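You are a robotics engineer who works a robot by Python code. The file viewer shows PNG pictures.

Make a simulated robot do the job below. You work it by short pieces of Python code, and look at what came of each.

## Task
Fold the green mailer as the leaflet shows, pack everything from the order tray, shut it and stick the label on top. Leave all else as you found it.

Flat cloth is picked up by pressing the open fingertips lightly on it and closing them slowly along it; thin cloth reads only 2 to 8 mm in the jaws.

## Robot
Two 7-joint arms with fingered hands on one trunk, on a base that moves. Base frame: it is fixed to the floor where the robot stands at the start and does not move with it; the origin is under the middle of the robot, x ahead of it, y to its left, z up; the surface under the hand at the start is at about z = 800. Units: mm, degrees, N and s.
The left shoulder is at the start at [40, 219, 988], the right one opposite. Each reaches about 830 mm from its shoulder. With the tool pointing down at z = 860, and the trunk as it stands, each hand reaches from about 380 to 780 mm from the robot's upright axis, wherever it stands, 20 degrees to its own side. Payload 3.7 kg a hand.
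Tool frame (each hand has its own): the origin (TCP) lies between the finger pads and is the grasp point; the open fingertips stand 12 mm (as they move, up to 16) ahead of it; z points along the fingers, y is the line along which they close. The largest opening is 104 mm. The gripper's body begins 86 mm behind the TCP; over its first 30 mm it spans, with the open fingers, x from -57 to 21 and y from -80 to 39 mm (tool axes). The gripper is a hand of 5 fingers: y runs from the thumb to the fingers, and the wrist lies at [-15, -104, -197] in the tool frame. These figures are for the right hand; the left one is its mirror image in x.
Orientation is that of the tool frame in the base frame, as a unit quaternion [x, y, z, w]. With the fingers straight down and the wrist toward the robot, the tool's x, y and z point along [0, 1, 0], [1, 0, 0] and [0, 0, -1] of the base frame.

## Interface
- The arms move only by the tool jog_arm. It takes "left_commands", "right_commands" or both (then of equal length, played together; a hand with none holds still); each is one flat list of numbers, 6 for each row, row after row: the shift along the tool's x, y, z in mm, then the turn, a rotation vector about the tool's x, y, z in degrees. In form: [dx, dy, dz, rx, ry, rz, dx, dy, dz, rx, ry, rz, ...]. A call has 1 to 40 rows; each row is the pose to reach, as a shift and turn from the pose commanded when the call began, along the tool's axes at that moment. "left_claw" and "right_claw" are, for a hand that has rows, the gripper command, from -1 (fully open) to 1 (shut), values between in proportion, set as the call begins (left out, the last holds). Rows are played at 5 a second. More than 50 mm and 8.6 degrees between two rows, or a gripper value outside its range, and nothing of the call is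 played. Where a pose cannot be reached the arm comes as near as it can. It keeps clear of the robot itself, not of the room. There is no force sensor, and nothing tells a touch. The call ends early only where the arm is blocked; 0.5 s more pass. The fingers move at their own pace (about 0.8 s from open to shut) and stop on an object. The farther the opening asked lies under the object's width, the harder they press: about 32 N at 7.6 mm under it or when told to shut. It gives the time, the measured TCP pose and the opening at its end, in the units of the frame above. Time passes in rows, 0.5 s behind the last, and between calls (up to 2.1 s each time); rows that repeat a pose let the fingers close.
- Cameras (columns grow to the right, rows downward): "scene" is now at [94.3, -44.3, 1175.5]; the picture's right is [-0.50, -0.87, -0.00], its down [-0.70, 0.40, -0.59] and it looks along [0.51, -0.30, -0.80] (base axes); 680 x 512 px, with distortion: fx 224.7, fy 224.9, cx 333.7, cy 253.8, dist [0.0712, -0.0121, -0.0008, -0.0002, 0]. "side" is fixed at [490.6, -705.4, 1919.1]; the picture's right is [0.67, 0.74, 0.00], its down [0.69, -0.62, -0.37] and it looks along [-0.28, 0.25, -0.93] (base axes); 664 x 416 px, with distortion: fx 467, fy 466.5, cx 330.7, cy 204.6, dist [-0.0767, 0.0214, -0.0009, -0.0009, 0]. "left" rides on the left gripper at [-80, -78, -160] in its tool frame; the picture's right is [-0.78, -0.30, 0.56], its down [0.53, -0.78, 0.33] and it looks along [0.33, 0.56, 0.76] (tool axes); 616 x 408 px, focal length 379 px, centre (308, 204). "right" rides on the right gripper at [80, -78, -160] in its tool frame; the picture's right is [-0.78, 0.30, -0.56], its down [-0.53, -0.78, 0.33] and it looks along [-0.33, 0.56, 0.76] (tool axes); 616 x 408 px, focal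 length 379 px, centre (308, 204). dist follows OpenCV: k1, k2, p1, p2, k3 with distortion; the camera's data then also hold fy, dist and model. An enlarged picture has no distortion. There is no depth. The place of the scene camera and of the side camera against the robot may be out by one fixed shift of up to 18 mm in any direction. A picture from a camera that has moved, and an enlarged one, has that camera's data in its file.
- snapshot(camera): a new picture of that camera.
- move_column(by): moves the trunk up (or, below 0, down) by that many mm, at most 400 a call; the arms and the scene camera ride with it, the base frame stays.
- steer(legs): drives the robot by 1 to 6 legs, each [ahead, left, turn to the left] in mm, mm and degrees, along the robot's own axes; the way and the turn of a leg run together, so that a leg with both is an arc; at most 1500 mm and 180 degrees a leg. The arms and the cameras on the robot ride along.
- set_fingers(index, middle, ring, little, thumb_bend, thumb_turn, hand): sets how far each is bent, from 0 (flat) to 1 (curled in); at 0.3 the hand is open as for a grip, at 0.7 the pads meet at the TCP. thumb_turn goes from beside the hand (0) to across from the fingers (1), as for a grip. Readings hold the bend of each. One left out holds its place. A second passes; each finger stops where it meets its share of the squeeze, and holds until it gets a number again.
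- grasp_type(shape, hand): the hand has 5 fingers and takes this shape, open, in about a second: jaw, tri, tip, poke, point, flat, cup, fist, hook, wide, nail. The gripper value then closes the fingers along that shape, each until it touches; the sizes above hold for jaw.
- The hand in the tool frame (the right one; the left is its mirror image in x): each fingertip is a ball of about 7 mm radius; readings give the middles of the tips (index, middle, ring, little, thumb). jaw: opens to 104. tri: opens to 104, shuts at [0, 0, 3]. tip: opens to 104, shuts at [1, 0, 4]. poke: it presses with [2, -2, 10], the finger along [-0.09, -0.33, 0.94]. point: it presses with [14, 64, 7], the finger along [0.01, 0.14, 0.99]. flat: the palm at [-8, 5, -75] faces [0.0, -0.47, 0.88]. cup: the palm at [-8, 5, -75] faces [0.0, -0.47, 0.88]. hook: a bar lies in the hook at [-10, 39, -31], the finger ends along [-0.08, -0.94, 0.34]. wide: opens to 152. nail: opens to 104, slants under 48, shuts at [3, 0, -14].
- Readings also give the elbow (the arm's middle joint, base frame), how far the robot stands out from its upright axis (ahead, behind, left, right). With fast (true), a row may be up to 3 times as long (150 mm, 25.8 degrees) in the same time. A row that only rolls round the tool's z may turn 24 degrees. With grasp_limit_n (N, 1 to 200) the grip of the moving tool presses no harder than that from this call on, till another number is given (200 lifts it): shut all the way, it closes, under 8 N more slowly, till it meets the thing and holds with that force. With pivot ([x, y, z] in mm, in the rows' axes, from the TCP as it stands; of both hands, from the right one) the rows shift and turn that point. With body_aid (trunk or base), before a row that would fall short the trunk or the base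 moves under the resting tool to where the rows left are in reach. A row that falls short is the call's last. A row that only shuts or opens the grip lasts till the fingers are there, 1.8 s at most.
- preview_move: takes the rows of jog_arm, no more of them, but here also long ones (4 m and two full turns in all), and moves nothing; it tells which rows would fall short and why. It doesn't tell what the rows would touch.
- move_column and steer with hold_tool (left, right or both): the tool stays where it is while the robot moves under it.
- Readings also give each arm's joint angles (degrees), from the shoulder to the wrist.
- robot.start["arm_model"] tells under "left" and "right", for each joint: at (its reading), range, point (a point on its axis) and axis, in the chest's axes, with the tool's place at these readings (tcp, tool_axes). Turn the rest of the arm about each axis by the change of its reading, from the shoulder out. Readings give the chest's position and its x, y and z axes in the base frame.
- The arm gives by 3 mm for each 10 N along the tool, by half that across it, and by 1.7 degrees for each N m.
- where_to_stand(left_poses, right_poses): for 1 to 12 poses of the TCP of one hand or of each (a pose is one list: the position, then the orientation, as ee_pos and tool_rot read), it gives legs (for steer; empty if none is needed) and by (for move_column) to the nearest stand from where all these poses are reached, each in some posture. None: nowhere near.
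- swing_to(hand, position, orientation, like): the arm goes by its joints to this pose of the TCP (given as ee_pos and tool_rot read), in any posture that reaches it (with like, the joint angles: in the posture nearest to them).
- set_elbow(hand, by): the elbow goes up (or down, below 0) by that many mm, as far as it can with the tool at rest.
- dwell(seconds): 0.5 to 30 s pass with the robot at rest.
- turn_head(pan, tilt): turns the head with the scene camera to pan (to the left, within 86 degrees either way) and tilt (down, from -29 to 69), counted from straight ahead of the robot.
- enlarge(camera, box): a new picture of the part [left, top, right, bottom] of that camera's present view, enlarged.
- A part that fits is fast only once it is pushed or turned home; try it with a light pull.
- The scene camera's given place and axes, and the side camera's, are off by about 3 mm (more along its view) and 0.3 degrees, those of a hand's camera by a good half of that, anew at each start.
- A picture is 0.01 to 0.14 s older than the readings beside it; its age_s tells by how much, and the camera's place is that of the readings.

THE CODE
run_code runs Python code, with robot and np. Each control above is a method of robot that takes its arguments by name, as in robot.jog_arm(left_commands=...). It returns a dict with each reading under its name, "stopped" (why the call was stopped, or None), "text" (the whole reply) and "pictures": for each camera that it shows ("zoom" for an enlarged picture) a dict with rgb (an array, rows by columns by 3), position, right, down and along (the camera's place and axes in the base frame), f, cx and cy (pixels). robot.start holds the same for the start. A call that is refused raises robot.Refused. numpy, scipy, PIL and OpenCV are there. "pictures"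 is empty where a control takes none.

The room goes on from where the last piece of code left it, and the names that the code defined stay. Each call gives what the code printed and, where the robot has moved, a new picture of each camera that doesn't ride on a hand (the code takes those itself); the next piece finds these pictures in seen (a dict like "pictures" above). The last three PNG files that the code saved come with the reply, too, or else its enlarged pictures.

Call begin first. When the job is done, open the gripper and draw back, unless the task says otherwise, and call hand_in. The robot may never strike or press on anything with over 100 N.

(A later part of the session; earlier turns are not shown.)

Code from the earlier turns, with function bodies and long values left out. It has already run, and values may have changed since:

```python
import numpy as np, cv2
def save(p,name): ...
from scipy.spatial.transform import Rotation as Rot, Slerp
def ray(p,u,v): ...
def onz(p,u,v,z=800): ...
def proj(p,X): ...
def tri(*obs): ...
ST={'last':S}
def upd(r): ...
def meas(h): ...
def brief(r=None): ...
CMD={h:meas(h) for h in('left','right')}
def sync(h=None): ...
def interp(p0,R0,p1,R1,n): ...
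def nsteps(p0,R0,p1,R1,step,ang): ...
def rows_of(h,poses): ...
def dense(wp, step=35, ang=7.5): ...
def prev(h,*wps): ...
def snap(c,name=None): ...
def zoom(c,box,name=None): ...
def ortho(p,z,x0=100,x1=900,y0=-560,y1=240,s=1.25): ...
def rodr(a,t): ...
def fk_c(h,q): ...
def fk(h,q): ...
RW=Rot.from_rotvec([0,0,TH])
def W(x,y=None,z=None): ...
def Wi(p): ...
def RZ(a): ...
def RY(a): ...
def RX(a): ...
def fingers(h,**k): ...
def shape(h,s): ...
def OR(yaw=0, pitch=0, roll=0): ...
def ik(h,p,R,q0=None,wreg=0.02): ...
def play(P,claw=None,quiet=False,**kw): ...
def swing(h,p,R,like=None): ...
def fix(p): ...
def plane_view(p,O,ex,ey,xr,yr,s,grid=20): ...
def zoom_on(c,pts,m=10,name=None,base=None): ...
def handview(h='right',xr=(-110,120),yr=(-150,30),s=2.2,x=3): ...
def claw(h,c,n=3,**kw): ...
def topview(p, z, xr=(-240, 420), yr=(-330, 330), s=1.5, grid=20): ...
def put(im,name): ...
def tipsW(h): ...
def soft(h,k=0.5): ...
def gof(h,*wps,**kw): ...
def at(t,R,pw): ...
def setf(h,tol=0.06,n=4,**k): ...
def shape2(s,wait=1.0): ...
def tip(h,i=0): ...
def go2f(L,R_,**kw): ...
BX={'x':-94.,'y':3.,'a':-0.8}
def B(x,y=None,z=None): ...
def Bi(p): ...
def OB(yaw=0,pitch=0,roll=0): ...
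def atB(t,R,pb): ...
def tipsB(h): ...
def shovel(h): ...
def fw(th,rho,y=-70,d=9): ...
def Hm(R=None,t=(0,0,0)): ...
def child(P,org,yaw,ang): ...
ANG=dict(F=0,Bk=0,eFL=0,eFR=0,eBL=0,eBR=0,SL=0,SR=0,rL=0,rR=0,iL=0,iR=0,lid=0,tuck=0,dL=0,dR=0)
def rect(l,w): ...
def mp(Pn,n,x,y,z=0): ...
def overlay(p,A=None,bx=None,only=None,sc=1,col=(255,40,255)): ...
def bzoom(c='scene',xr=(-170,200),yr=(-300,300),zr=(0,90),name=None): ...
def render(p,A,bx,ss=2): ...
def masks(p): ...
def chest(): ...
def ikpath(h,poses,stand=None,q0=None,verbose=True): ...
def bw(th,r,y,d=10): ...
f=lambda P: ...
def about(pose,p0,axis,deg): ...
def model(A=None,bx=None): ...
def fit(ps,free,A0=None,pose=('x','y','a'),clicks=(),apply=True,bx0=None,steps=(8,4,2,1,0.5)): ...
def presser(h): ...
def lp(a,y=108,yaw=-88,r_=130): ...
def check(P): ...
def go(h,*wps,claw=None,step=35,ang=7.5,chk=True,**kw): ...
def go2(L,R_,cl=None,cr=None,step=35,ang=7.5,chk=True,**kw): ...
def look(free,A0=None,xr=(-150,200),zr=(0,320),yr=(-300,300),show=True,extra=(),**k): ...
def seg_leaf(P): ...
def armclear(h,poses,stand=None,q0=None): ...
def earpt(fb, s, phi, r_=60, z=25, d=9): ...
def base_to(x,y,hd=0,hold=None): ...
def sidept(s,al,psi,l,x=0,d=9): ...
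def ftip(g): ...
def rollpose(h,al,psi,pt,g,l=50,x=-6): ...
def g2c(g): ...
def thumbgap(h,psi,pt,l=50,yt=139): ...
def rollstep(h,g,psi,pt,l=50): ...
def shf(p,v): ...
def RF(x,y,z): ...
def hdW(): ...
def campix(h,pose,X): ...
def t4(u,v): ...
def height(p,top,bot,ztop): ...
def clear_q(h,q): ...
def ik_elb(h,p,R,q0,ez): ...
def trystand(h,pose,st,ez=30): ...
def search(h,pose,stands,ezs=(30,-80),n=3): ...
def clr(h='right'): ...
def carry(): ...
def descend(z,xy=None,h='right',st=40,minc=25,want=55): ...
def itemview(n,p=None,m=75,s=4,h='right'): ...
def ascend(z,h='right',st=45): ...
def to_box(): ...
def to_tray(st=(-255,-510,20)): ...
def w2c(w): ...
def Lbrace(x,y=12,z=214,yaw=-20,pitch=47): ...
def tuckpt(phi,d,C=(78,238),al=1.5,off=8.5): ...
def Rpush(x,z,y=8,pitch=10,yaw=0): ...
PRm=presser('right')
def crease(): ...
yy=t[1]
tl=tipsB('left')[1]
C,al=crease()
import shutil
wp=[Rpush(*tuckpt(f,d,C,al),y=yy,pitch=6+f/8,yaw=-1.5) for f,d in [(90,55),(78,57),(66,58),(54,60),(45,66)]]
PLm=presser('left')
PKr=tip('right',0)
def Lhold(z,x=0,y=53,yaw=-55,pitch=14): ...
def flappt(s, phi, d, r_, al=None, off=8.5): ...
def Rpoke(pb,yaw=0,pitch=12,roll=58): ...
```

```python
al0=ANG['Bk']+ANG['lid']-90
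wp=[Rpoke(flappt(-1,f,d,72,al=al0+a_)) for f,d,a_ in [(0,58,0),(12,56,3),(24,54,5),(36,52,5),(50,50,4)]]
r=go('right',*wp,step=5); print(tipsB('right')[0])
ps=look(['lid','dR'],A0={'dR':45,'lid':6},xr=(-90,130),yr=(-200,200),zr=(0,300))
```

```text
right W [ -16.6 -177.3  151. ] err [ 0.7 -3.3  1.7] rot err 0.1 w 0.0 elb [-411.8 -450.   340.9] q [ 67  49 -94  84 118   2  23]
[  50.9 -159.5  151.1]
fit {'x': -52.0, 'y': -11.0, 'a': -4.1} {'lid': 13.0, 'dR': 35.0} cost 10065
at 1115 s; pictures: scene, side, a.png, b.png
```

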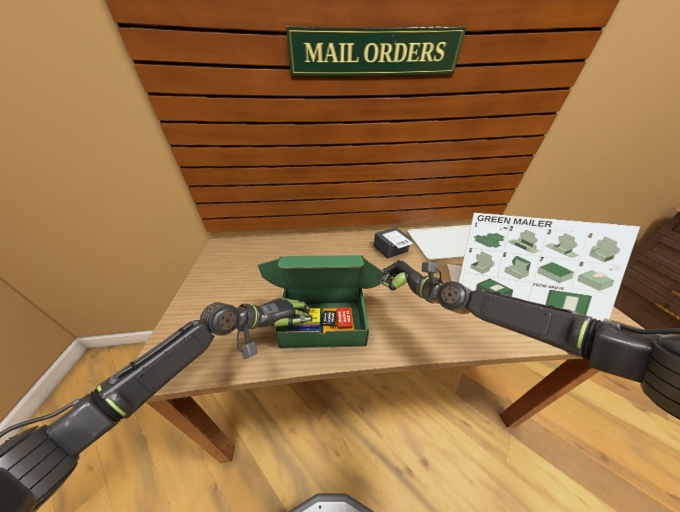

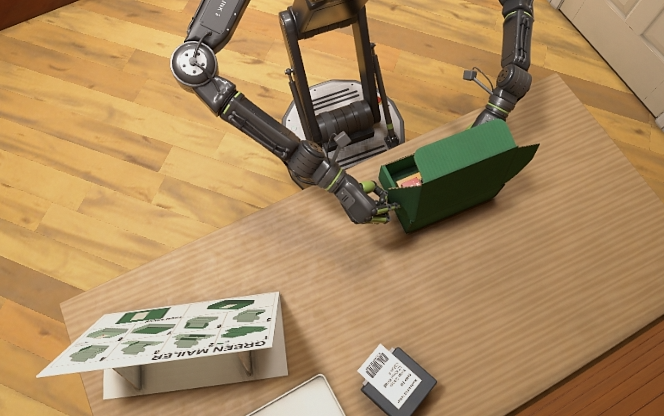

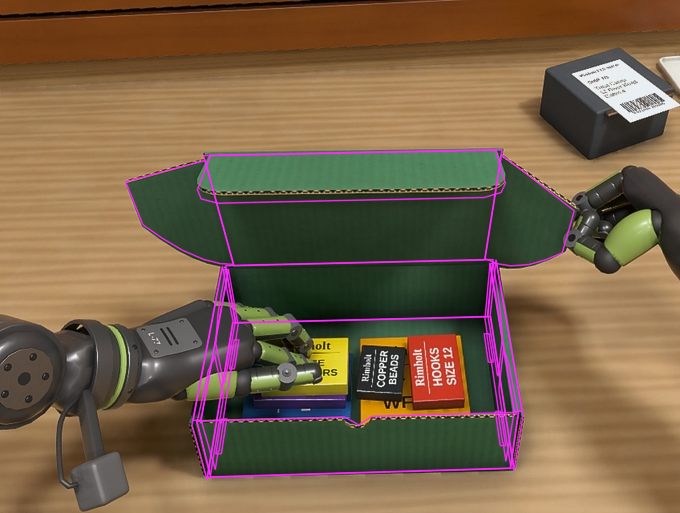

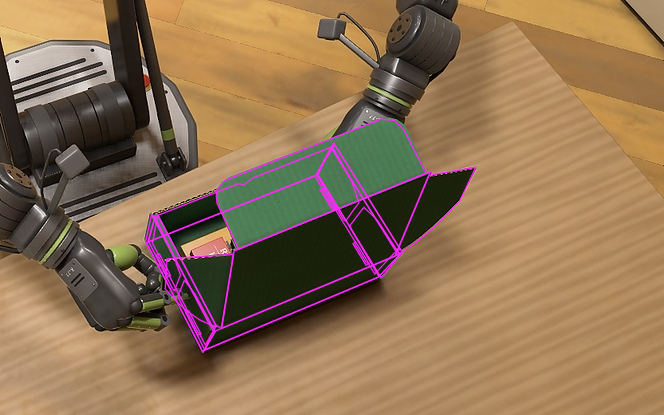

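```python
wp=[Rpoke(flappt(-1,f,d,76,al=a_)) for f,d,a_ in [(50,45,9),(62,45,8),(74,45,7),(84,45,6)]]
r=go('right',*wp,step=5); print(tipsB('right')[0])
ps=look(['lid','dR'],A0={'dR':78,'lid':10},xr=(-90,130),yr=(-200,200),zr=(0,300))
```

```text
right W [ -31.1 -151.1  149.9] err [-0.5 -3.4  0.1] rot err 0.4 w 0.0 elb [-398.  -442.6  367.4] q [  75   47 -106   90  131   10   16]
[  30.8 -134.8  150.3]
fit {'x': -51.5, 'y': -10.5, 'a': -4.22} {'lid': 10.0, 'dR': 81.0} cost 9576
at 1117 s; pictures: scene, side, a.png, b.png
```

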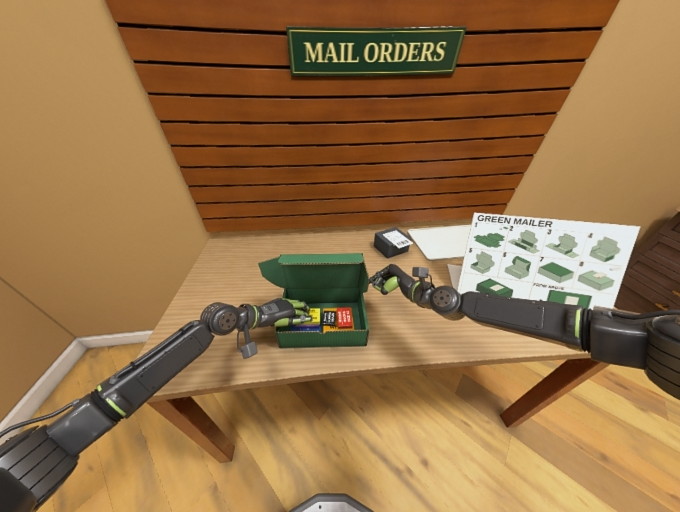

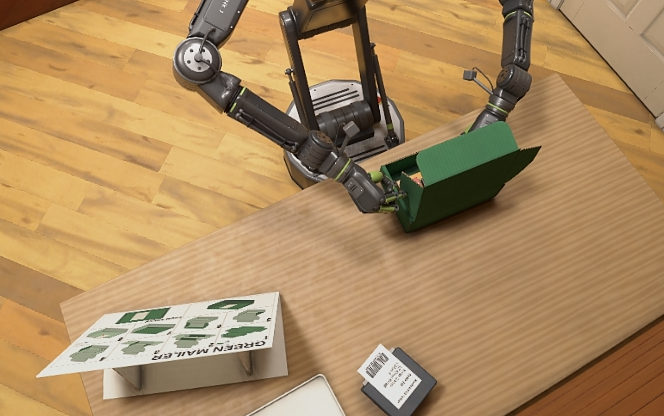

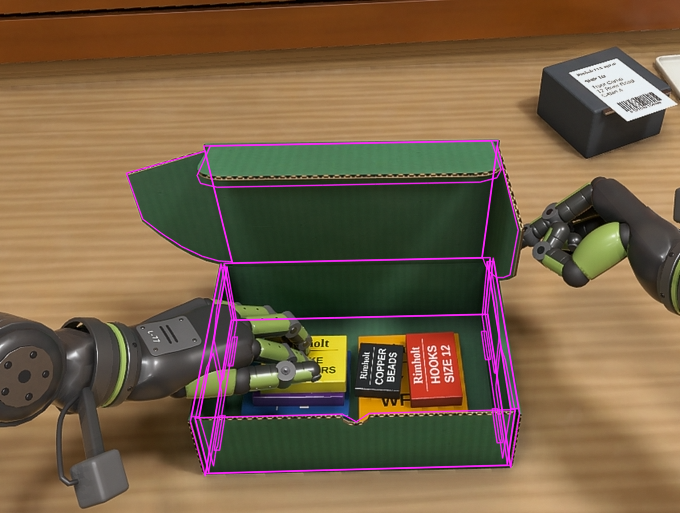

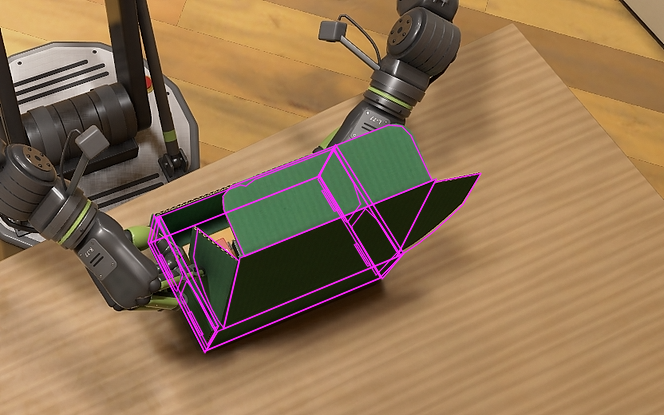

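```python
wp=[Rpoke(flappt(-1,f,d,76,al=a_)) for f,d,a_ in [(92,45,5),(100,45,4)]]
r=go('right',*wp,step=4); print(tipsB('right')[0])
ps=look(['lid','dR'],A0={'dR':95},xr=(-90,130),yr=(-200,200),zr=(0,300)); shutil.copy('a.png','c.png')
wp=[Rpoke(flappt(-1,f,d,76,al=a_)) for f,d,a_ in [(85,46,3),(70,48,2),(55,50,1)]]
r=gof('right',*wp,Rpoke((35,-200,160)),step=7)
r=gof('left',Lhold(60),Lhold(150,x=-20,y=70),step=15)
ps=look(['lid','dR','tuck'],A0={'dR':62,'lid':4},xr=(-90,130),yr=(-200,200),zr=(0,300))
```

```text
right W [ -27.5 -135.8  151.5] err [ 1.4 -1.1  0.1] rot err 0.3 w 0.0 elb [-384.9 -437.7  373.9] q [  78   45 -110   90  134   12   15]
[  33.1 -119.8  151.9]
fit {'x': -51.5, 'y': -10.5, 'a': -4.22} {'lid': 8.0, 'dR': 111.0} cost 10006
right W [ -32.  -218.1  159.2] err [ 0.7 -1.3  0.4] rot err 0.1 w 0.0 elb [-446.8 -461.2  323.5] q [ 57  54 -77  85 122  -8  12]
left W [-106.   105.   140.2] err [-0.4 -0.1  1.1] rot err 0.1 w 45.8 elb [-384.7  437.   252.9] q [ 35  46 -40 107  70 -53 -15]
fit {'x': -51.5, 'y': -11.0, 'a': -4.35} {'lid': 6.0, 'dR': 66.0, 'tuck': 65.5} cost 11352
at 1124 s; pictures: scene, side, c.png, a.png, b.png
```

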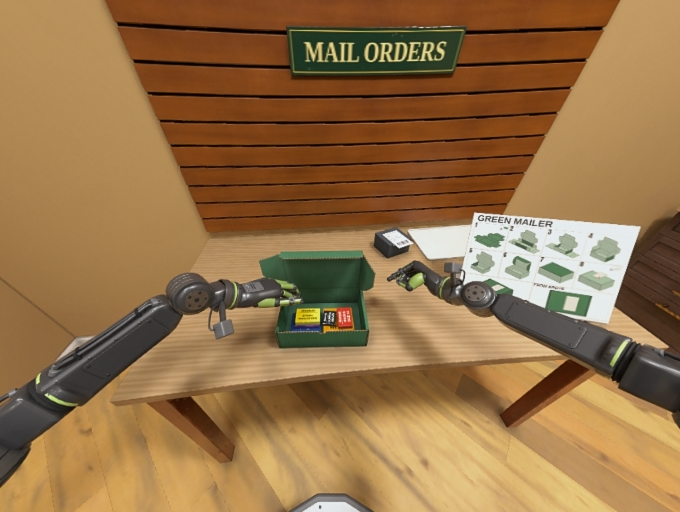

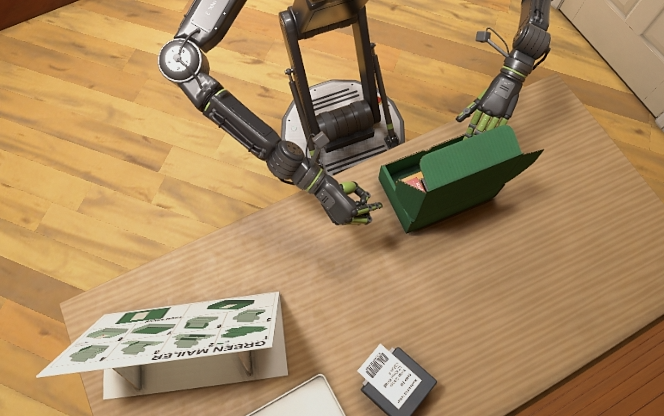

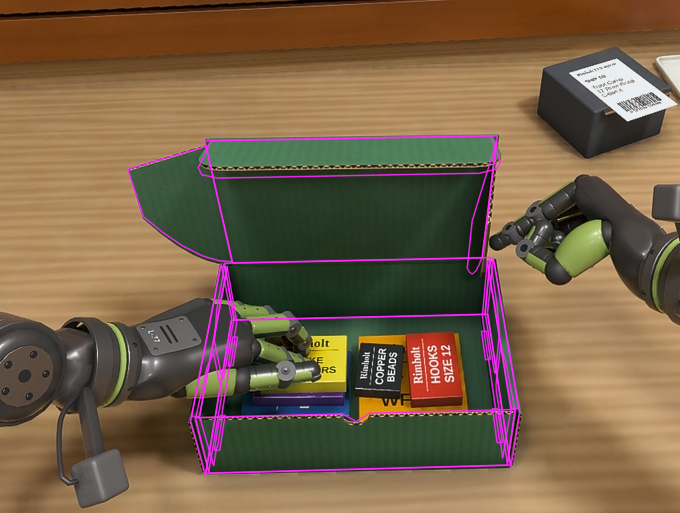

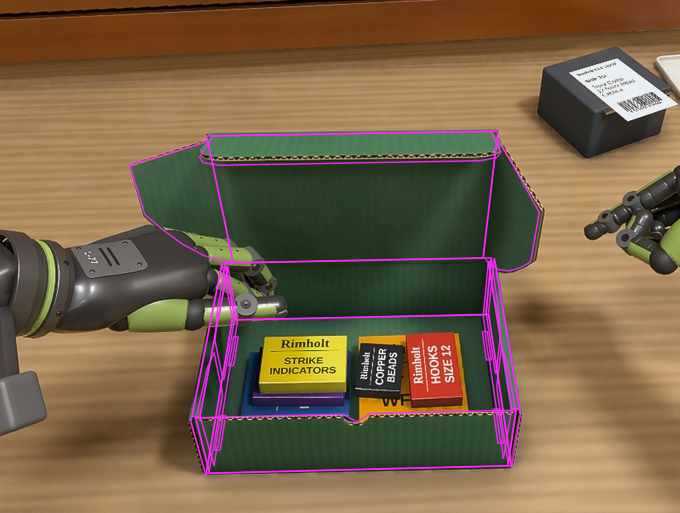

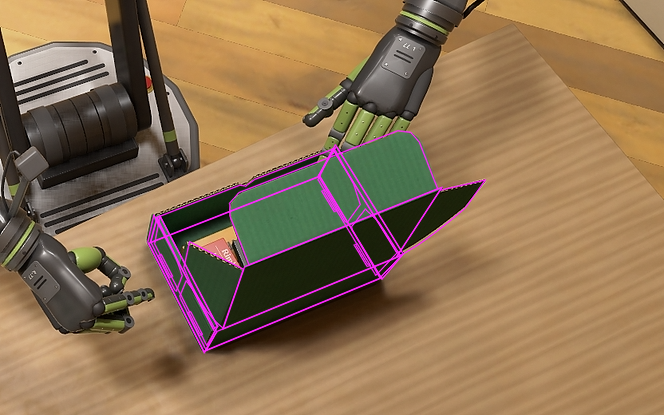

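```python
r=gof('left',Lhold(190,x=-50,y=170),step=20)
shape('left','poke'); upd(robot.dwell(seconds=1.5)); print(ST['last']['left_fingertips']); PKl=tip('left',0)
def Lpoke(pb,yaw=0,pitch=12,roll=-58): return atB(PKl,OB(yaw,pitch,roll),pb)
def Rhold(z,x=0,y=53,yaw=22,pitch=14): return atB(PRm,OB(yaw,pitch),(x,y,z))
r=gof('right',Rpoke((-60,-210,200)),step=20)
PRm=presser('right')
ikpath('left',[Lpoke((40,260,230),roll=-40),Lpoke(flappt(1,-12,58,72)),Lpoke(flappt(1,100,45,76))],None,ST['last']['left_joint angles'])
ikpath('right',[Rhold(170,x=-60,y=-60),Rhold(150,x=-20),Rhold(40)],None,ST['last']['right_joint angles']);
```

```text
left W [-128.2  205.7  179.7] err [-0.5 -1.1  0.6] rot err 0.2 w 45.8 elb [-434.8  501.7  310.5] q [ 28  64 -30 111  90 -52 -27]
[[-1.7, 0.1, 3.3], [9.6, -3.7, -46.1], [24.9, -6.8, -54.9], [38.3, -8.6, -61.6], [-6.1, -2.7, -40.2]]
right W [-128.4 -218.6  198.7] err [ 0.2  1.5 -0.1] rot err 0.1 w 0.0 elb [-505.3 -504.2  403.9] q [  82   71 -110  111  127    7   17]
[[6.1, 57.3, 3.4], [-10.7, 59.7, 4.6], [-27.7, 60.3, 1.1], [-47.8, 47.5, -15.1], [39.0, 57.9, -47.0]]
left [ 35  53 -23  92  73 -49  33] e 0 0 elb [-395.  470.  277.] wr [-126.  381.  353.]
left [ 35  31 -22  70  83 -38  17] e 0 0 elb [-359.  376.  215.] wr [-71. 320. 232.]
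left [ 22  30 -19  92  62 -38  37] e 0 0 elb [-410.  376.  179.] wr [-141.  271.  231.]
right [ 106   34 -145  127  162   51  -47] e 17 15 elb [-347. -393.  487.] wr [-326. -187.  278.]
right [ 106   10 -145  107  162   40  -26] e 19 20 elb [-292. -276.  499.] wr [-246. -107.  264.]
right [  88    5 -145   91  162   43  -31] e 15 15 elb [-280. -250.  402.] wr [-240.  -88.  161.]
at 1137 s; pictures: scene, side
```

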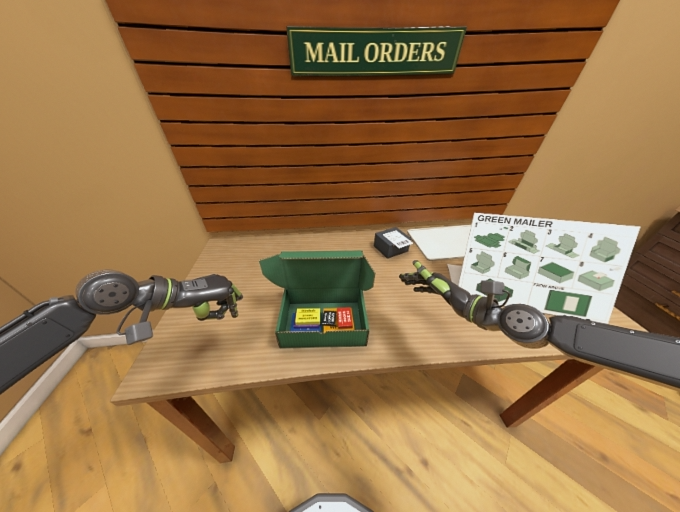

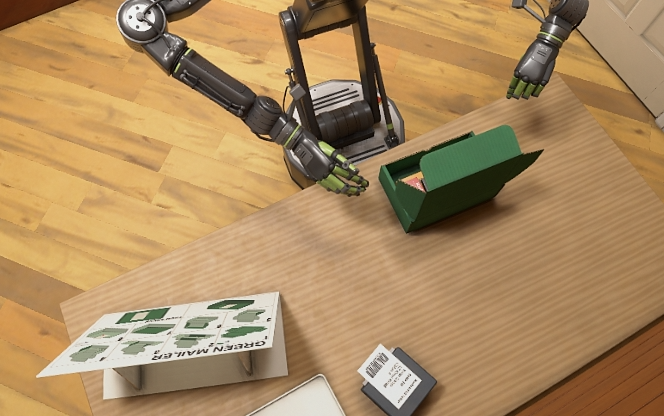

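```python
r=upd(robot.set_elbow(hand='right',by=-220)); sync('right'); print(r['right_joint angles'],Wi(r['right_elbow']))
ikpath('right',[Rhold(190,x=-60,y=-100),Rhold(150,x=-20),Rhold(40)],None,ST['last']['right_joint angles']);
```

```text
[71.0, 71.4, -97.8, 110.6, 148.6, 4.5, -7.9] [-512.6 -506.5  391.2]
right [ 108   43 -145  130  162   48  -53] e 16 14 elb [-382. -432.  492.] wr [-334. -218.  296.]
right [ 105   10 -145  107  162   41  -27] e 19 20 elb [-290. -276.  499.] wr [-248. -106.  263.]
right [  87    5 -145   90  162   43  -31] e 15 15 elb [-280. -249.  403.] wr [-240.  -87.  161.]
at 1139 s; pictures: scene, side
```

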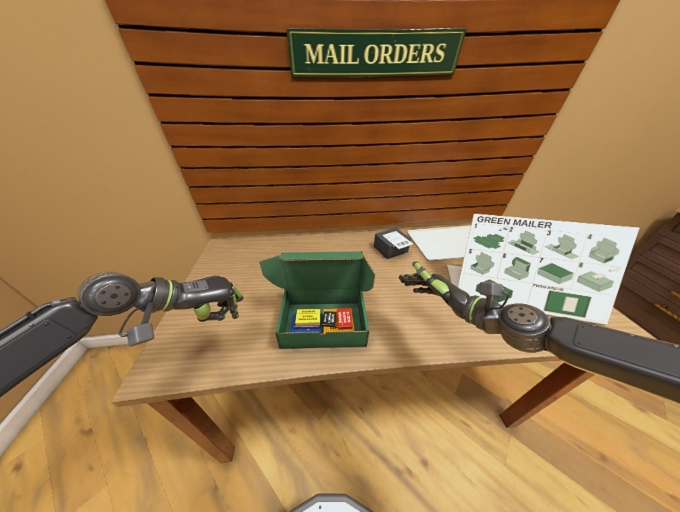

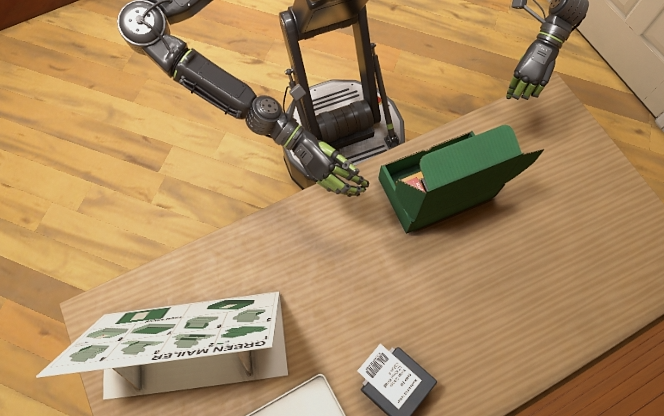

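```python
tg=Rhold(230,x=-70,y=-190,yaw=30,pitch=25)
o=ikpath('right',[tg,Rhold(170,x=-50,y=-20),Rhold(150,x=-20),Rhold(40)],None,[20,40,-25,110,50,-45,-10])
q0=np.array(ST['last']['right_joint angles']); q1=o[0][0]
for t in np.linspace(0,1,7):
    p,R,pts=fk('right',q0+(q1-q0)*t); print(Bi(p+R@PRm).round(),Bi(pts[5]).round(),Bi(pts[3]).round())
```

```text
right [  6  47  -8 133  47 -56   8] e 0 0 elb [-575. -433.  219.] wr [-345. -300.  343.]
right [ 22  11 -38 122   6 -84  22] e 0 0 elb [-465. -260.  149.] wr [-300.  -95.  326.]
right [ 26   1 -44 107  -1 -79  25] e 0 0 elb [-439. -206.  156.] wr [-264.  -24.  306.]
right [ 21   2 -46  91  -5 -58  28] e 0 0 elb [-465. -212.  144.] wr [-244.  -26.  196.]
[  -2. -224.  196.] [-204. -364.  279.] [-421. -527.  393.]
[ -44. -129.  225.] [-203. -324.  290.] [-410. -518.  367.]
[-87. -72. 243.] [-208. -295.  303.] [-407. -508.  336.]
[-114.  -50.  249.] [-217. -279.  316.] [-413. -497.  304.]
[-114.  -60.  247.] [-231. -277.  329.] [-429. -486.  272.]
[ -93. -104.  239.] [-248. -289.  338.] [-455. -473.  242.]
[ -70. -190.  230.] [-270. -311.  343.] [-490. -460.  219.]
at 1139 s; pictures: none, as the robot has not moved
```

```python
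r=gof('right',shf(CMD['right'],RW.apply([-30,-20,10])),step=20,quiet=True)
swing('right',*tg,like=q1)
r=gof('right',Rhold(170,x=-50,y=-20),Rhold(140,x=-10,y=45),Rhold(100),Rhold(58),step=20)
r=go('right',Rhold(46),step=4); r=go('right',Rhold(39),step=3); print(tipsB('right')[:3])
r=gof('left',Lpoke((40,265,230),roll=-40),Lpoke((103,230,185),roll=-55),Lpoke(flappt(1,-12,58,72)),step=20)
print(tipsB('left')[[0,1,4]])
bzoom('scene',xr=(-90,130),yr=(-200,260),zr=(0,330),name='a.png'); bzoom('side',xr=(-90,130),yr=(-200,260),zr=(0,330),name='b.png');
```

```text
right W [-191.8 -210.4  209.1] None [6.6, 47.9, -8.5, 133.3, 47.3, -56.0, 10.0] elb [-571.2 -437.3  219.8]
right W [-105.4   34.5   48.8] err [1.6 0.3 0.8] rot err 0.2 w 46.1 elb [-433.4 -243.1  157.5] q [ 28   7 -54  94  -1 -62  37]
right W [-105.2   34.2   38.9] err [1.8 0.  2.9] rot err 0.4 w 46.0 elb [-443.5 -240.   155.5] q [ 28   7 -54  93  -2 -60  37]
right W [-105.8   35.    35.8] err [1.1 0.8 6.8] rot err 1.7 w 45.8 elb [-444.6 -241.6  153.4] q [ 27   7 -54  92  -4 -58  38]
[[-7.8 68.6 48.1]
 [ 2.1 53.2 49.9]
 [ 6.8 37.6 51.1]]
left W [ 60.4 157.2 152.1] err [ 0.6  0.3 -1.4] rot err 0.2 w 0.0 elb [-356.4  386.2  227. ] q [ 37  35 -29  70  88 -34  16]
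[[ 99.6 172.6 151.8]
 [ 85.8 218.9 167.5]
 [ 87.9 205.9 177.8]]
at 1154 s; pictures: scene, side, a.png, b.png
```

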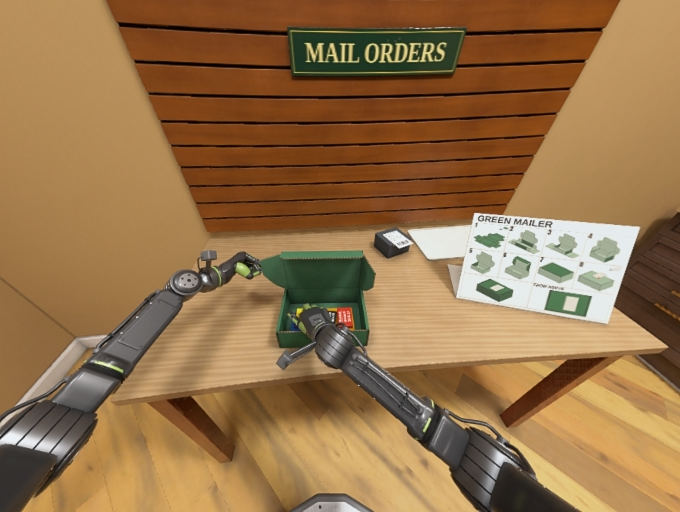

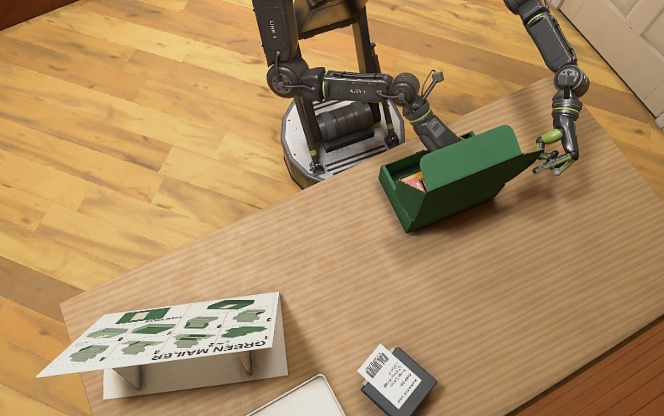

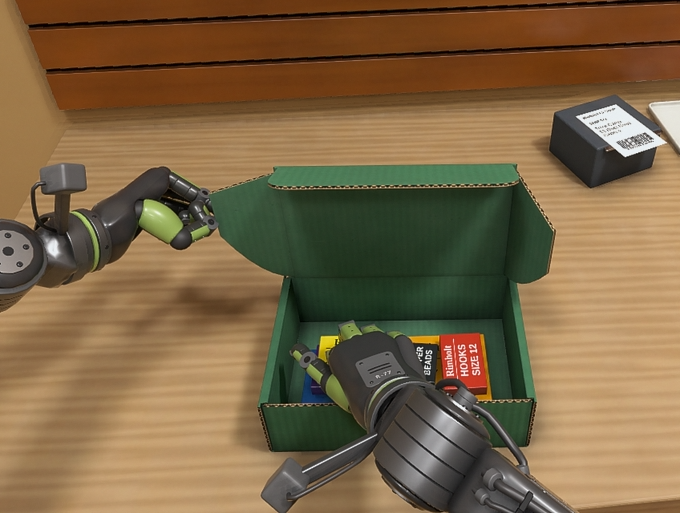

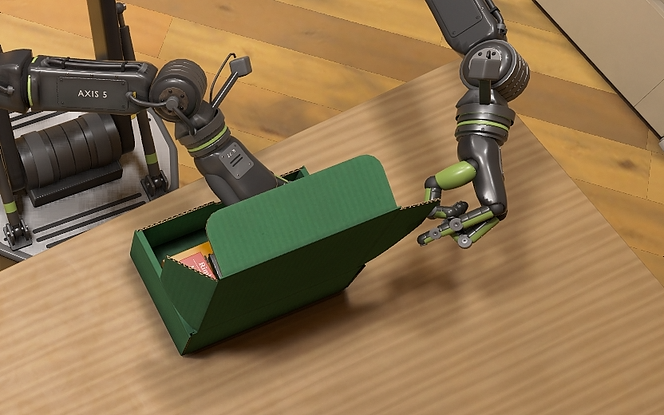

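```python
wp=[Lpoke(flappt(1,f,d,r_,al=a_)) for f,d,r_,a_ in [(0,58,72,4),(12,56,72,5),(24,53,72,6),(36,50,73,7),(50,47,75,7),(62,45,76,7),(74,45,76,7),(84,45,76,6)]]
r=go('left',*wp,step=5); print(tipsB('left')[0])
ps=look(['lid','dL'],A0={'dL':80,'lid':10},xr=(-90,130),yr=(-200,200),zr=(0,300))
```

```text
left W [-11.2 122.2 151.1] err [-1.2  1.9 -0.2] rot err 0.3 w 0.0 elb [-403.7  416.7  214. ] q [ 26  40 -30  92  68 -29  41]
[ 32.1 133.2 151.5]
fit {'x': -51.0, 'y': -11.0, 'a': -4.6} {'lid': 9.5, 'dL': 80.0} cost 8872
at 1159 s; pictures: scene, side, a.png, b.png
```

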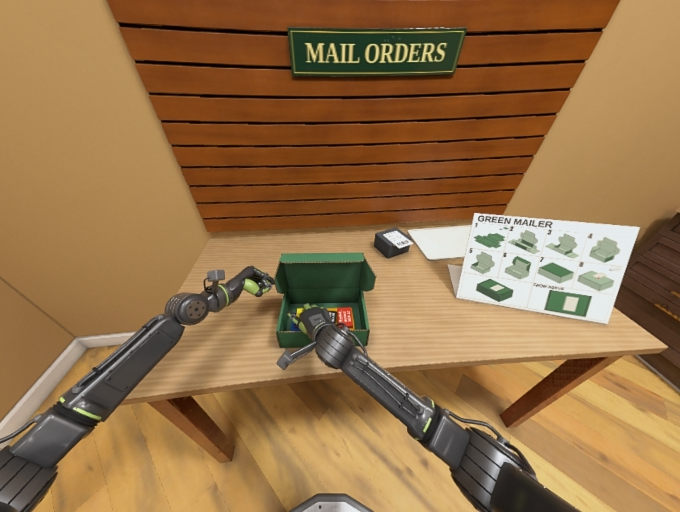

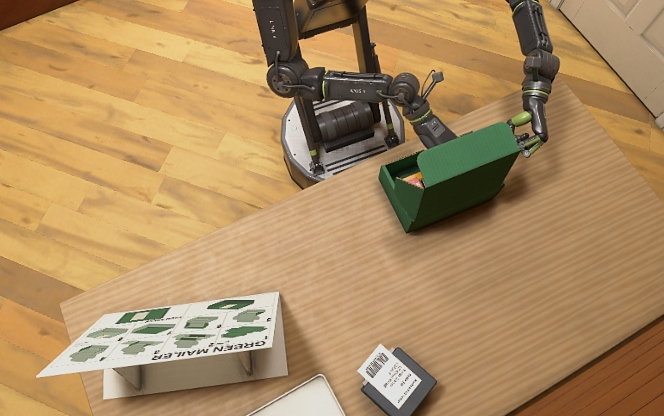

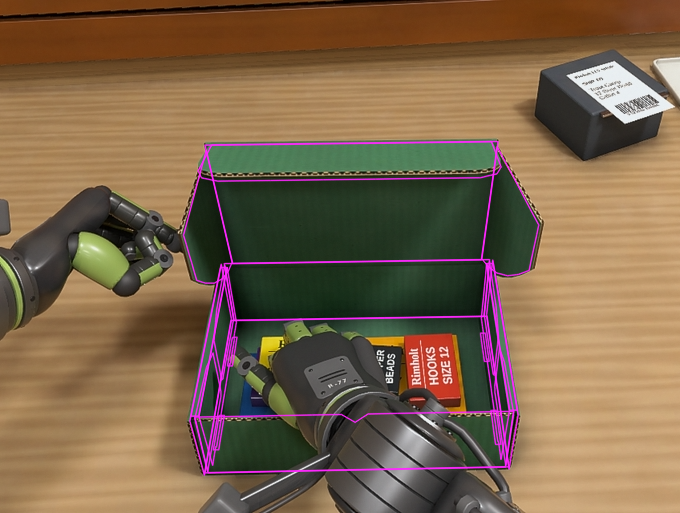

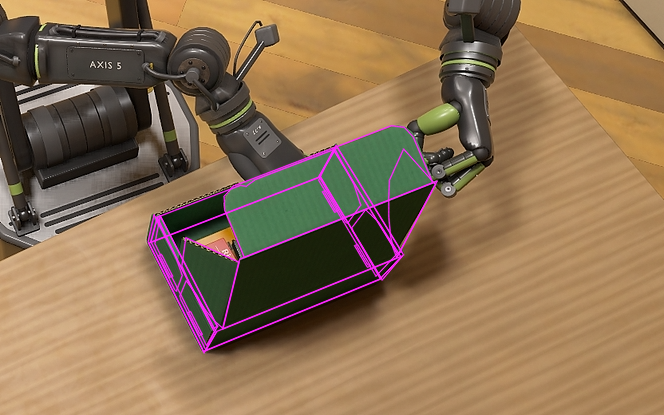

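```python
wp=[Lpoke(flappt(1,f,d,76,al=a_)) for f,d,a_ in [(92,45,5),(100,45,4)]]
r=go('left',*wp,step=4); print(tipsB('left')[0])
wp=[Lpoke(flappt(1,f,d,76,al=a_)) for f,d,a_ in [(85,46,4),(70,48,4),(55,50,4)]]
r=gof('left',*wp,Lpoke((35,185,170)),step=7)
r=gof('right',Rhold(60),Rhold(130,x=-15,y=45),Rhold(170,x=-70,y=-20),Rhold(195,x=-80,y=-190,yaw=32,pitch=25),step=18)
shape('right','poke'); upd(robot.dwell(seconds=1.5)); PKr=tip('right',0); print(ST['last']['right_fingertips'])
ps=look(['lid','dL','dR','tuck'],A0={'dL':66,'lid':6},xr=(-90,130),yr=(-200,200),zr=(0,300))
```

```text
left W [-10.3 109.4 153.7] err [-0.9  1.9  0.8] rot err 0.3 w 0.0 elb [-400.3  408.1  208.1] q [ 26  38 -30  92  65 -30  43]
[ 34.3 120.1 153.3]
left W [ -0.9 175.3 171. ] err [0.9 1.  0.7] rot err 0.3 w 0.0 elb [-409.3  440.4  235.7] q [ 27  46 -27  89  83 -31  30]
right W [-201.6 -208.   173.8] err [-0.9  2.2 -0.1] rot err 0.2 w 45.9 elb [-586.5 -482.4  277.4] q [  7  62 -22 132  41 -39  22]
[[2.3, 0.4, 2.8], [-8.8, -4.8, -47.3], [-25.2, -7.0, -54.8], [-37.4, -8.3, -61.4], [6.2, -3.0, -41.2]]
fit {'x': -51.5, 'y': -11.0, 'a': -4.72} {'lid': 6.5, 'dL': 62.0, 'dR': 66.5, 'tuck': 65.5} cost 9194
at 1171 s; pictures: scene, side, a.png, b.png
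```

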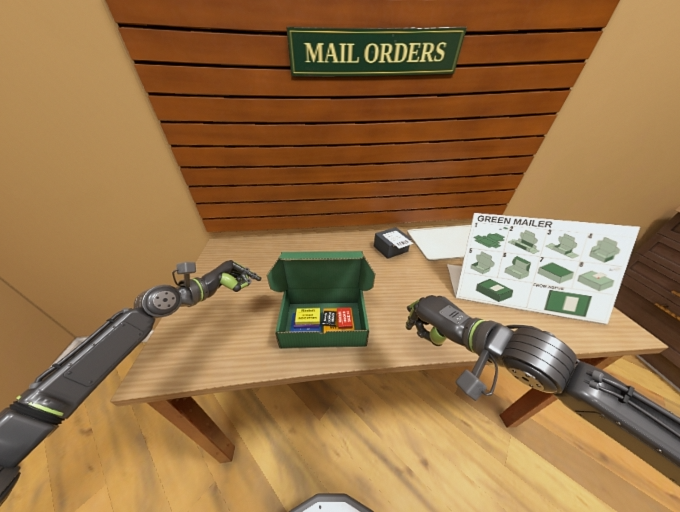

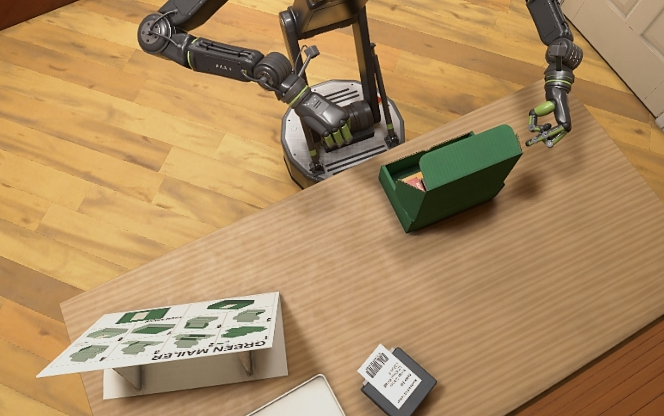

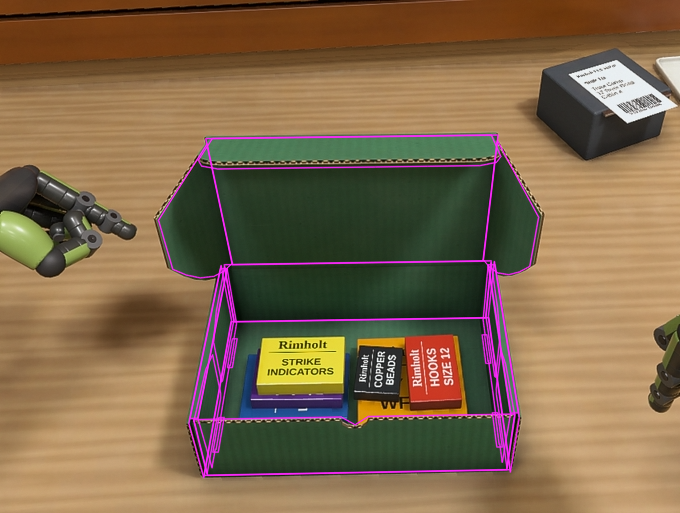

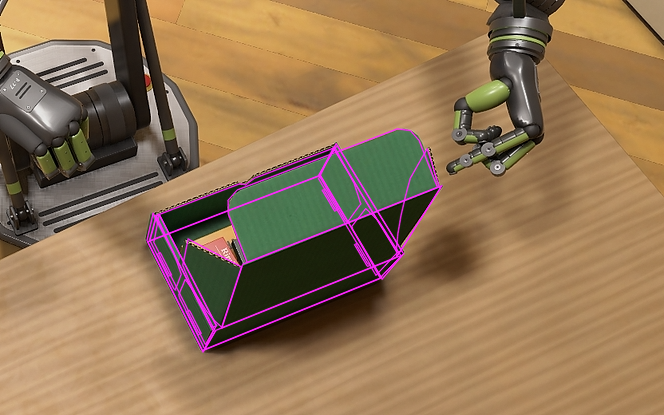

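```python
def both(phi,d,r_,al,**k): return Lpoke(flappt(1,phi,d,r_,al=al),**k),Rpoke(flappt(-1,phi,d,r_,al=al),**k)
def run2(seq,step=5,**k):
    P=[both(*s,**k) for s in seq]; return go2([p[0] for p in P],[p[1] for p in P],step=step)
l0,r0=both(45,40,122,4.5)
r=gof('right',Rpoke((-20,-230,215),roll=45,pitch=18,yaw=8),Rpoke((40,-185,200)),r0,step=18)
r=gof('left',l0,step=12)
r=run2([(62,38,122,4.5),(75,37,121,4.5),(88,36,120,5),(98,36,119,5.5)],step=4)
print(tipsB('left')[0],tipsB('right')[0])
ps=look(['lid'],A0={'dL':94,'dR':94},xr=(-90,130),yr=(-200,200),zr=(0,300))
```

```text
right W [ -12.  -170.4  197.5] err [ 1.5 -0.7 -1.8] rot err 0.1 w 0.0 elb [-447.7 -378.3  211.9] q [ 33  32 -27  89  65 -39  41]
left W [ 11.9 139.5 201.6] err [-0.3 -0.   1.5] rot err 0.3 w 0.0 elb [-385.7  427.4  236.6] q [ 33  43 -30  91  73 -34  42]
left W [ -7.3 111.3 194.4] err [-0.8  1.2 -0.8] rot err 0.5 w 0.0 elb [-390.4  419.3  223.3] q [ 30  41 -30  96  64 -33  49]
right W [ -26.8 -138.7  195.9] err [ 0.3 -1.1  1.5] rot err 0.1 w 0.0 elb [-453.1 -365.4  199.9] q [ 30  30 -27  94  56 -40  49]
[ 35.5 122.1 194.4] [  35.3 -121.3  196.4]
fit {'x': -51.0, 'y': -11.0, 'a': -4.47} {'lid': 9.0} cost 11292
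at 1179 s; pictures: scene, side, a.png, b.png
```

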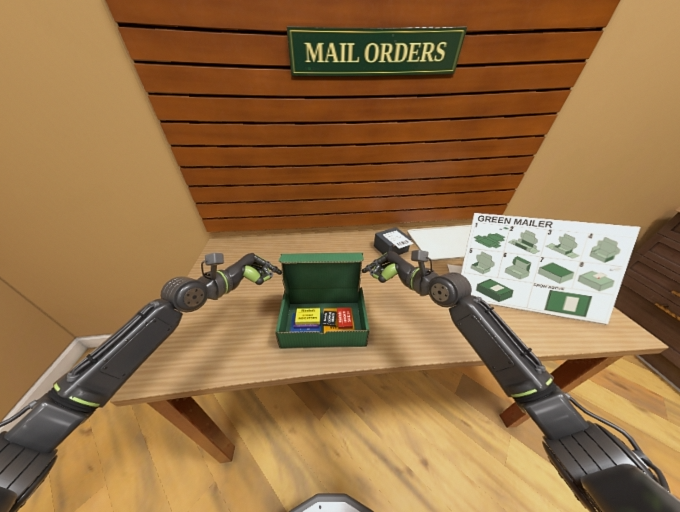

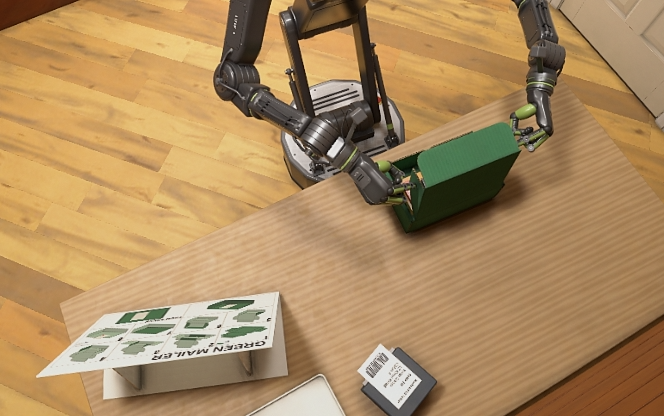

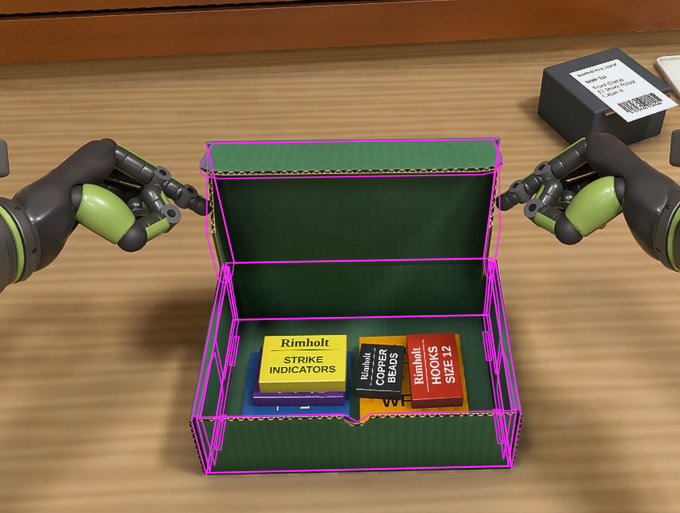

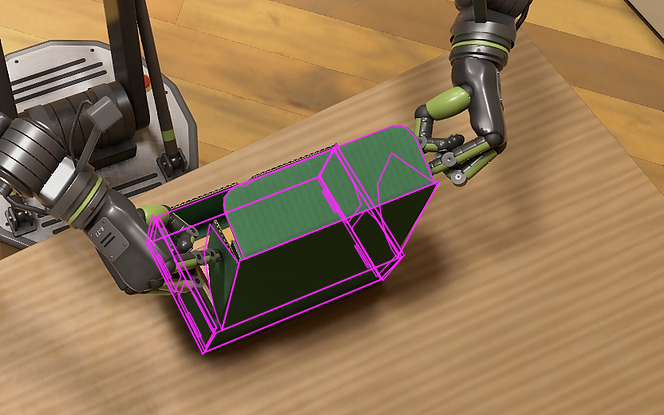

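```python
r=run2([(99,36,119-(a-5.5)*0.14,a) for a in (10,15,20,25,30)],step=4)
print(tipsB('left')[0],tipsB('right')[0])
ANG.update(dL=97,dR=97)
ps=look(['lid'],A0={'lid':32},xr=(-110,100),yr=(-170,170),zr=(0,260))
```

```text
left W [-49.3 111.8 161.6] err [-1.2 -1.1 -0.3] rot err 0.3 w 0.0 elb [-431.9  432.3  209.8] q [ 20  43 -28 102  58 -29  52]
right W [ -67.7 -134.5  162.7] err [-0.1 -0.9  1.6] rot err 0.2 w 0.0 elb [-494.  -374.7  181.3] q [ 22  32 -26 100  54 -36  49]
[ -8.2 118.8 162.4] [  -3.8 -121.   162.8]
fit {'x': -51.5, 'y': -10.5, 'a': -4.6} {'lid': 6.0} cost 19916
at 1182 s; pictures: scene, side, a.png, b.png
```

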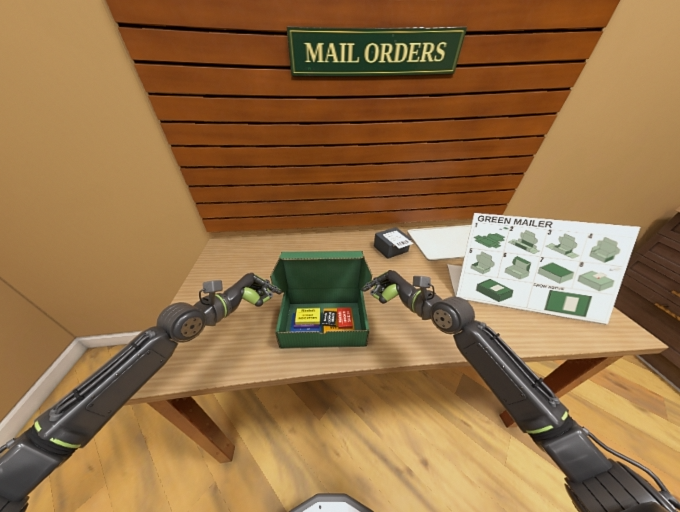

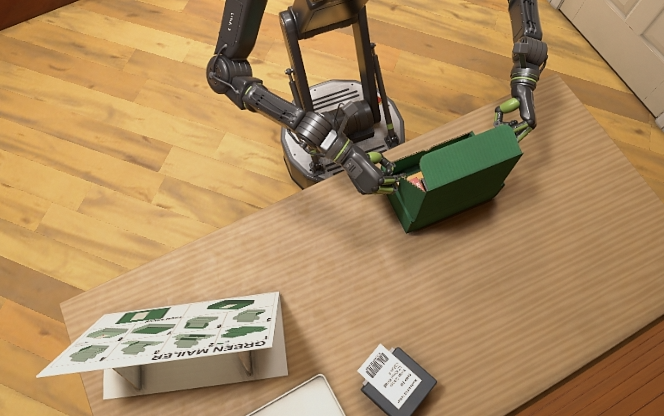

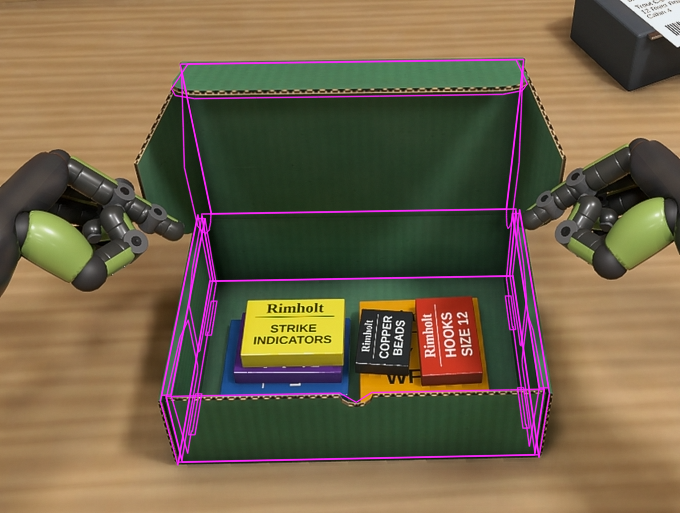

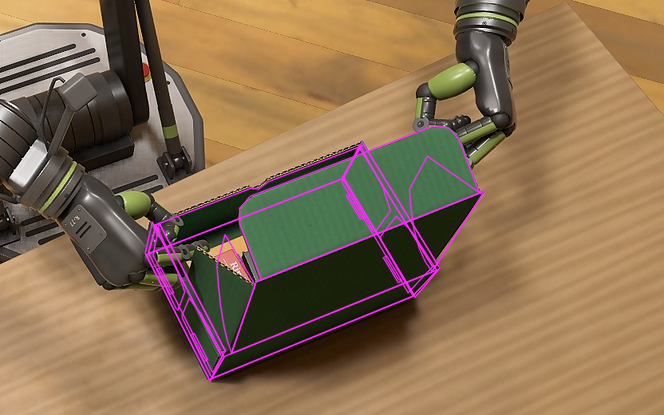

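```python
r=go2f([Lpoke((-15,200,175))],[Rpoke((-15,-200,175))],step=15)
ps=look(['lid','dL','dR','tuck'],A0={'dL':64,'dR':66,'lid':6},xr=(-110,100),yr=(-170,170),zr=(0,280))
shape('left','jaw'); shape('right','jaw')
r=play({'left':[CMD['left']]*8,'right':[CMD['right']]*8},{'left':w2c(38),'right':w2c(38)},quiet=True,grasp_limit_n=200)
print(r['left_fingertips'],r['right_fingertips'])
THl=tip('left',4); THr=tip('right',4)
def RB(): return RW*RZ(BX['a'])
def Vpose(s,phi,d,r_,al,beta=31,tilt=20):
    a=np.radians(al); e=np.array([-np.sin(a),0,np.cos(a)]); n=np.array([-np.cos(a),0,-np.sin(a)]); o=np.array([0,s,0.])
    t=np.radians(tilt); inw=-o*np.cos(t)-e*np.sin(t); b=np.radians(beta)
    y=-n*np.cos(b)+inw*np.sin(b); z=n*np.sin(b)+inw*np.cos(b); x=np.cross(y,z)
    R=RB()*Rot.from_matrix(np.c_[x,y,z]); return atB(THl if s>0 else THr,R,flappt(s,phi,d,r_,al=al))
def lidc(pb,al):
    a=np.radians(al); v=np.array(pb)-np.array([81+78.5*np.cos(np.radians(ANG['Bk'])),0,80.]); return np.array([v@[-np.sin(a),0,np.cos(a)],v@[-np.cos(a),0,-np.sin(a)],v[1]])
p,R=Vpose(-1,98,36,122,5); print([lidc(Bi(p+R.apply(tip('right',i))),5).round(1) for i in range(5)])
for st in [(-560,35,-5,425),(-500,28,-5,425),(-520,30,-5,340)]:
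    print(st)
    ikpath('right',[Vpose(-1,98,36,122,a) for a in (5,25,45,60)],st,ST['last']['right_joint angles'])
    ikpath('left',[Vpose(1,98,36,122,a) for a in (5,25,45,60)],st,ST['last']['left_joint angles'])
```

```text
left W [-52.  193.1 174.5] err [-1.1 -0.6 -0.8] rot err 0.2 w 0.0 elb [-447.9  482.9  263. ] q [ 18  56 -27 100  88 -24  32]
right W [ -84.2 -212.   175.6] err [-0.5  0.1  1.1] rot err 0.2 w 0.0 elb [-521.7 -430.9  219.2] q [ 20  45 -23 100  74 -33  38]
fit {'x': -51.5, 'y': -10.5, 'a': -4.6} {'lid': 6.0, 'dL': 72.0, 'dR': 74.5, 'tuck': 66.0} cost 11796
[[-6.2, 25.4, 4.1], [11.2, 25.5, 2.5], [26.9, 26.4, 0.4], [43.2, 29.2, -12.5], [-0.3, -27.2, 3.1]] [[5.6, 26.1, 4.7], [-10.4, 25.8, 4.3], [-27.1, 26.3, -0.1], [-42.6, 28.9, -11.6], [0.2, -27.0, 2.7]]
[array([117.1,  -7.7, -91.5]), array([102.3,  -7.6, -97.5]), array([  87.8,  -10.3, -106.5]), array([  76.1,  -18.4, -119.8]), array([ 122. ,   36.8, -120.7])]
(-560, 35, -5, 425)
right [ 52  20 -22  46  99 -83  -1] e 0 0 elb [-302. -308.  255.] wr [ -10. -339.  259.]
right [ 37  24 -16  69 100 -75 -12] e 0 0 elb [-361. -324.  204.] wr [ -70. -334.  243.]
right [ 24  23  -9  80 101 -70 -32] e 0 0 elb [-412. -319.  168.] wr [-121. -330.  207.]
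right [ 17  20  -5  81 103 -69 -52] e 0 0 elb [-441. -303.  148.] wr [-150. -328.  170.]
left [ 52  24 -31  49 107 -78   0] e 0 0 elb [-248.  347.  259.] wr [ 42. 308. 259.]
left [ 38  29 -24  71 107 -68 -12] e 0 0 elb [-302.  379.  214.] wr [-18. 312. 243.]
left [ 25  29 -17  81 107 -63 -32] e 0 0 elb [-353.  385.  179.] wr [-69. 317. 207.]
left [ 18  26 -12  83 109 -62 -53] e 0 0 elb [-385.  375.  157.] wr [-97. 319. 170.]
(-500, 28, -5, 425)
right [ 39  29 -23  71 104 -77   9] e 0 0 elb [-301. -353.  219.] wr [ -10. -339.  259.]
right [ 26  31 -16  87 103 -69  -6] e 0 0 elb [-357. -362.  187.] wr [ -70. -334.  243.]
right [ 13  29  -9  95 104 -65 -28] e 0 0 elb [-410. -349.  159.] wr [-121. -330.  207.]
right [  6  25  -5  96 106 -65 -50] e 0 0 elb [-442. -328.  141.] wr [-150. -328.  170.]
left [ 41  33 -31  72 111 -71   9] e 0 0 elb [-237.  392.  232.] wr [ 43. 308. 259.]
left [ 28  37 -24  88 110 -62  -7] e 0 0 elb [-290.  415.  204.] wr [-18. 312. 243.]
left [ 14  35 -16  96 110 -57 -30] e 0 0 elb [-343.  415.  176.] wr [-69. 317. 207.]
left [  6  31 -11  97 112 -57 -51] e 0 0 elb [-379.  399.  154.] wr [-97. 319. 170.]
(-520, 30, -5, 340)
right [ 49  29 -24  71 105 -80  19] e 0 0 elb [-289. -356.  171.] wr [ -10. -339.  259.]
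right [ 36  32 -17  89 103 -72   5] e 0 0 elb [-340. -369.  133.] wr [ -70. -334.  243.]
right [ 23  31 -10  99 102 -66 -14] e 0 0 elb [-391. -363.   97.] wr [-121. -330.  207.]
right [ 14  28  -5 102 104 -64 -34] e 0 0 elb [-426. -345.   74.] wr [-150. -328.  170.]
left [ 51  34 -32  73 111 -74  18] e 0 0 elb [-228.  394.  184.] wr [ 43. 308. 259.]
left [ 38  38 -25  90 109 -65   5] e 0 0 elb [-275.  420.  151.] wr [-18. 312. 243.]
left [ 24  38 -17 101 108 -58 -16] e 0 0 elb [-325.  427.  117.] wr [-69. 317. 207.]
left [ 14  35 -11 104 109 -56 -36] e 0 0 elb [-362.  417.   91.] wr [-97. 319. 170.]
at 1189 s; pictures: scene, side, a.png, b.png
```

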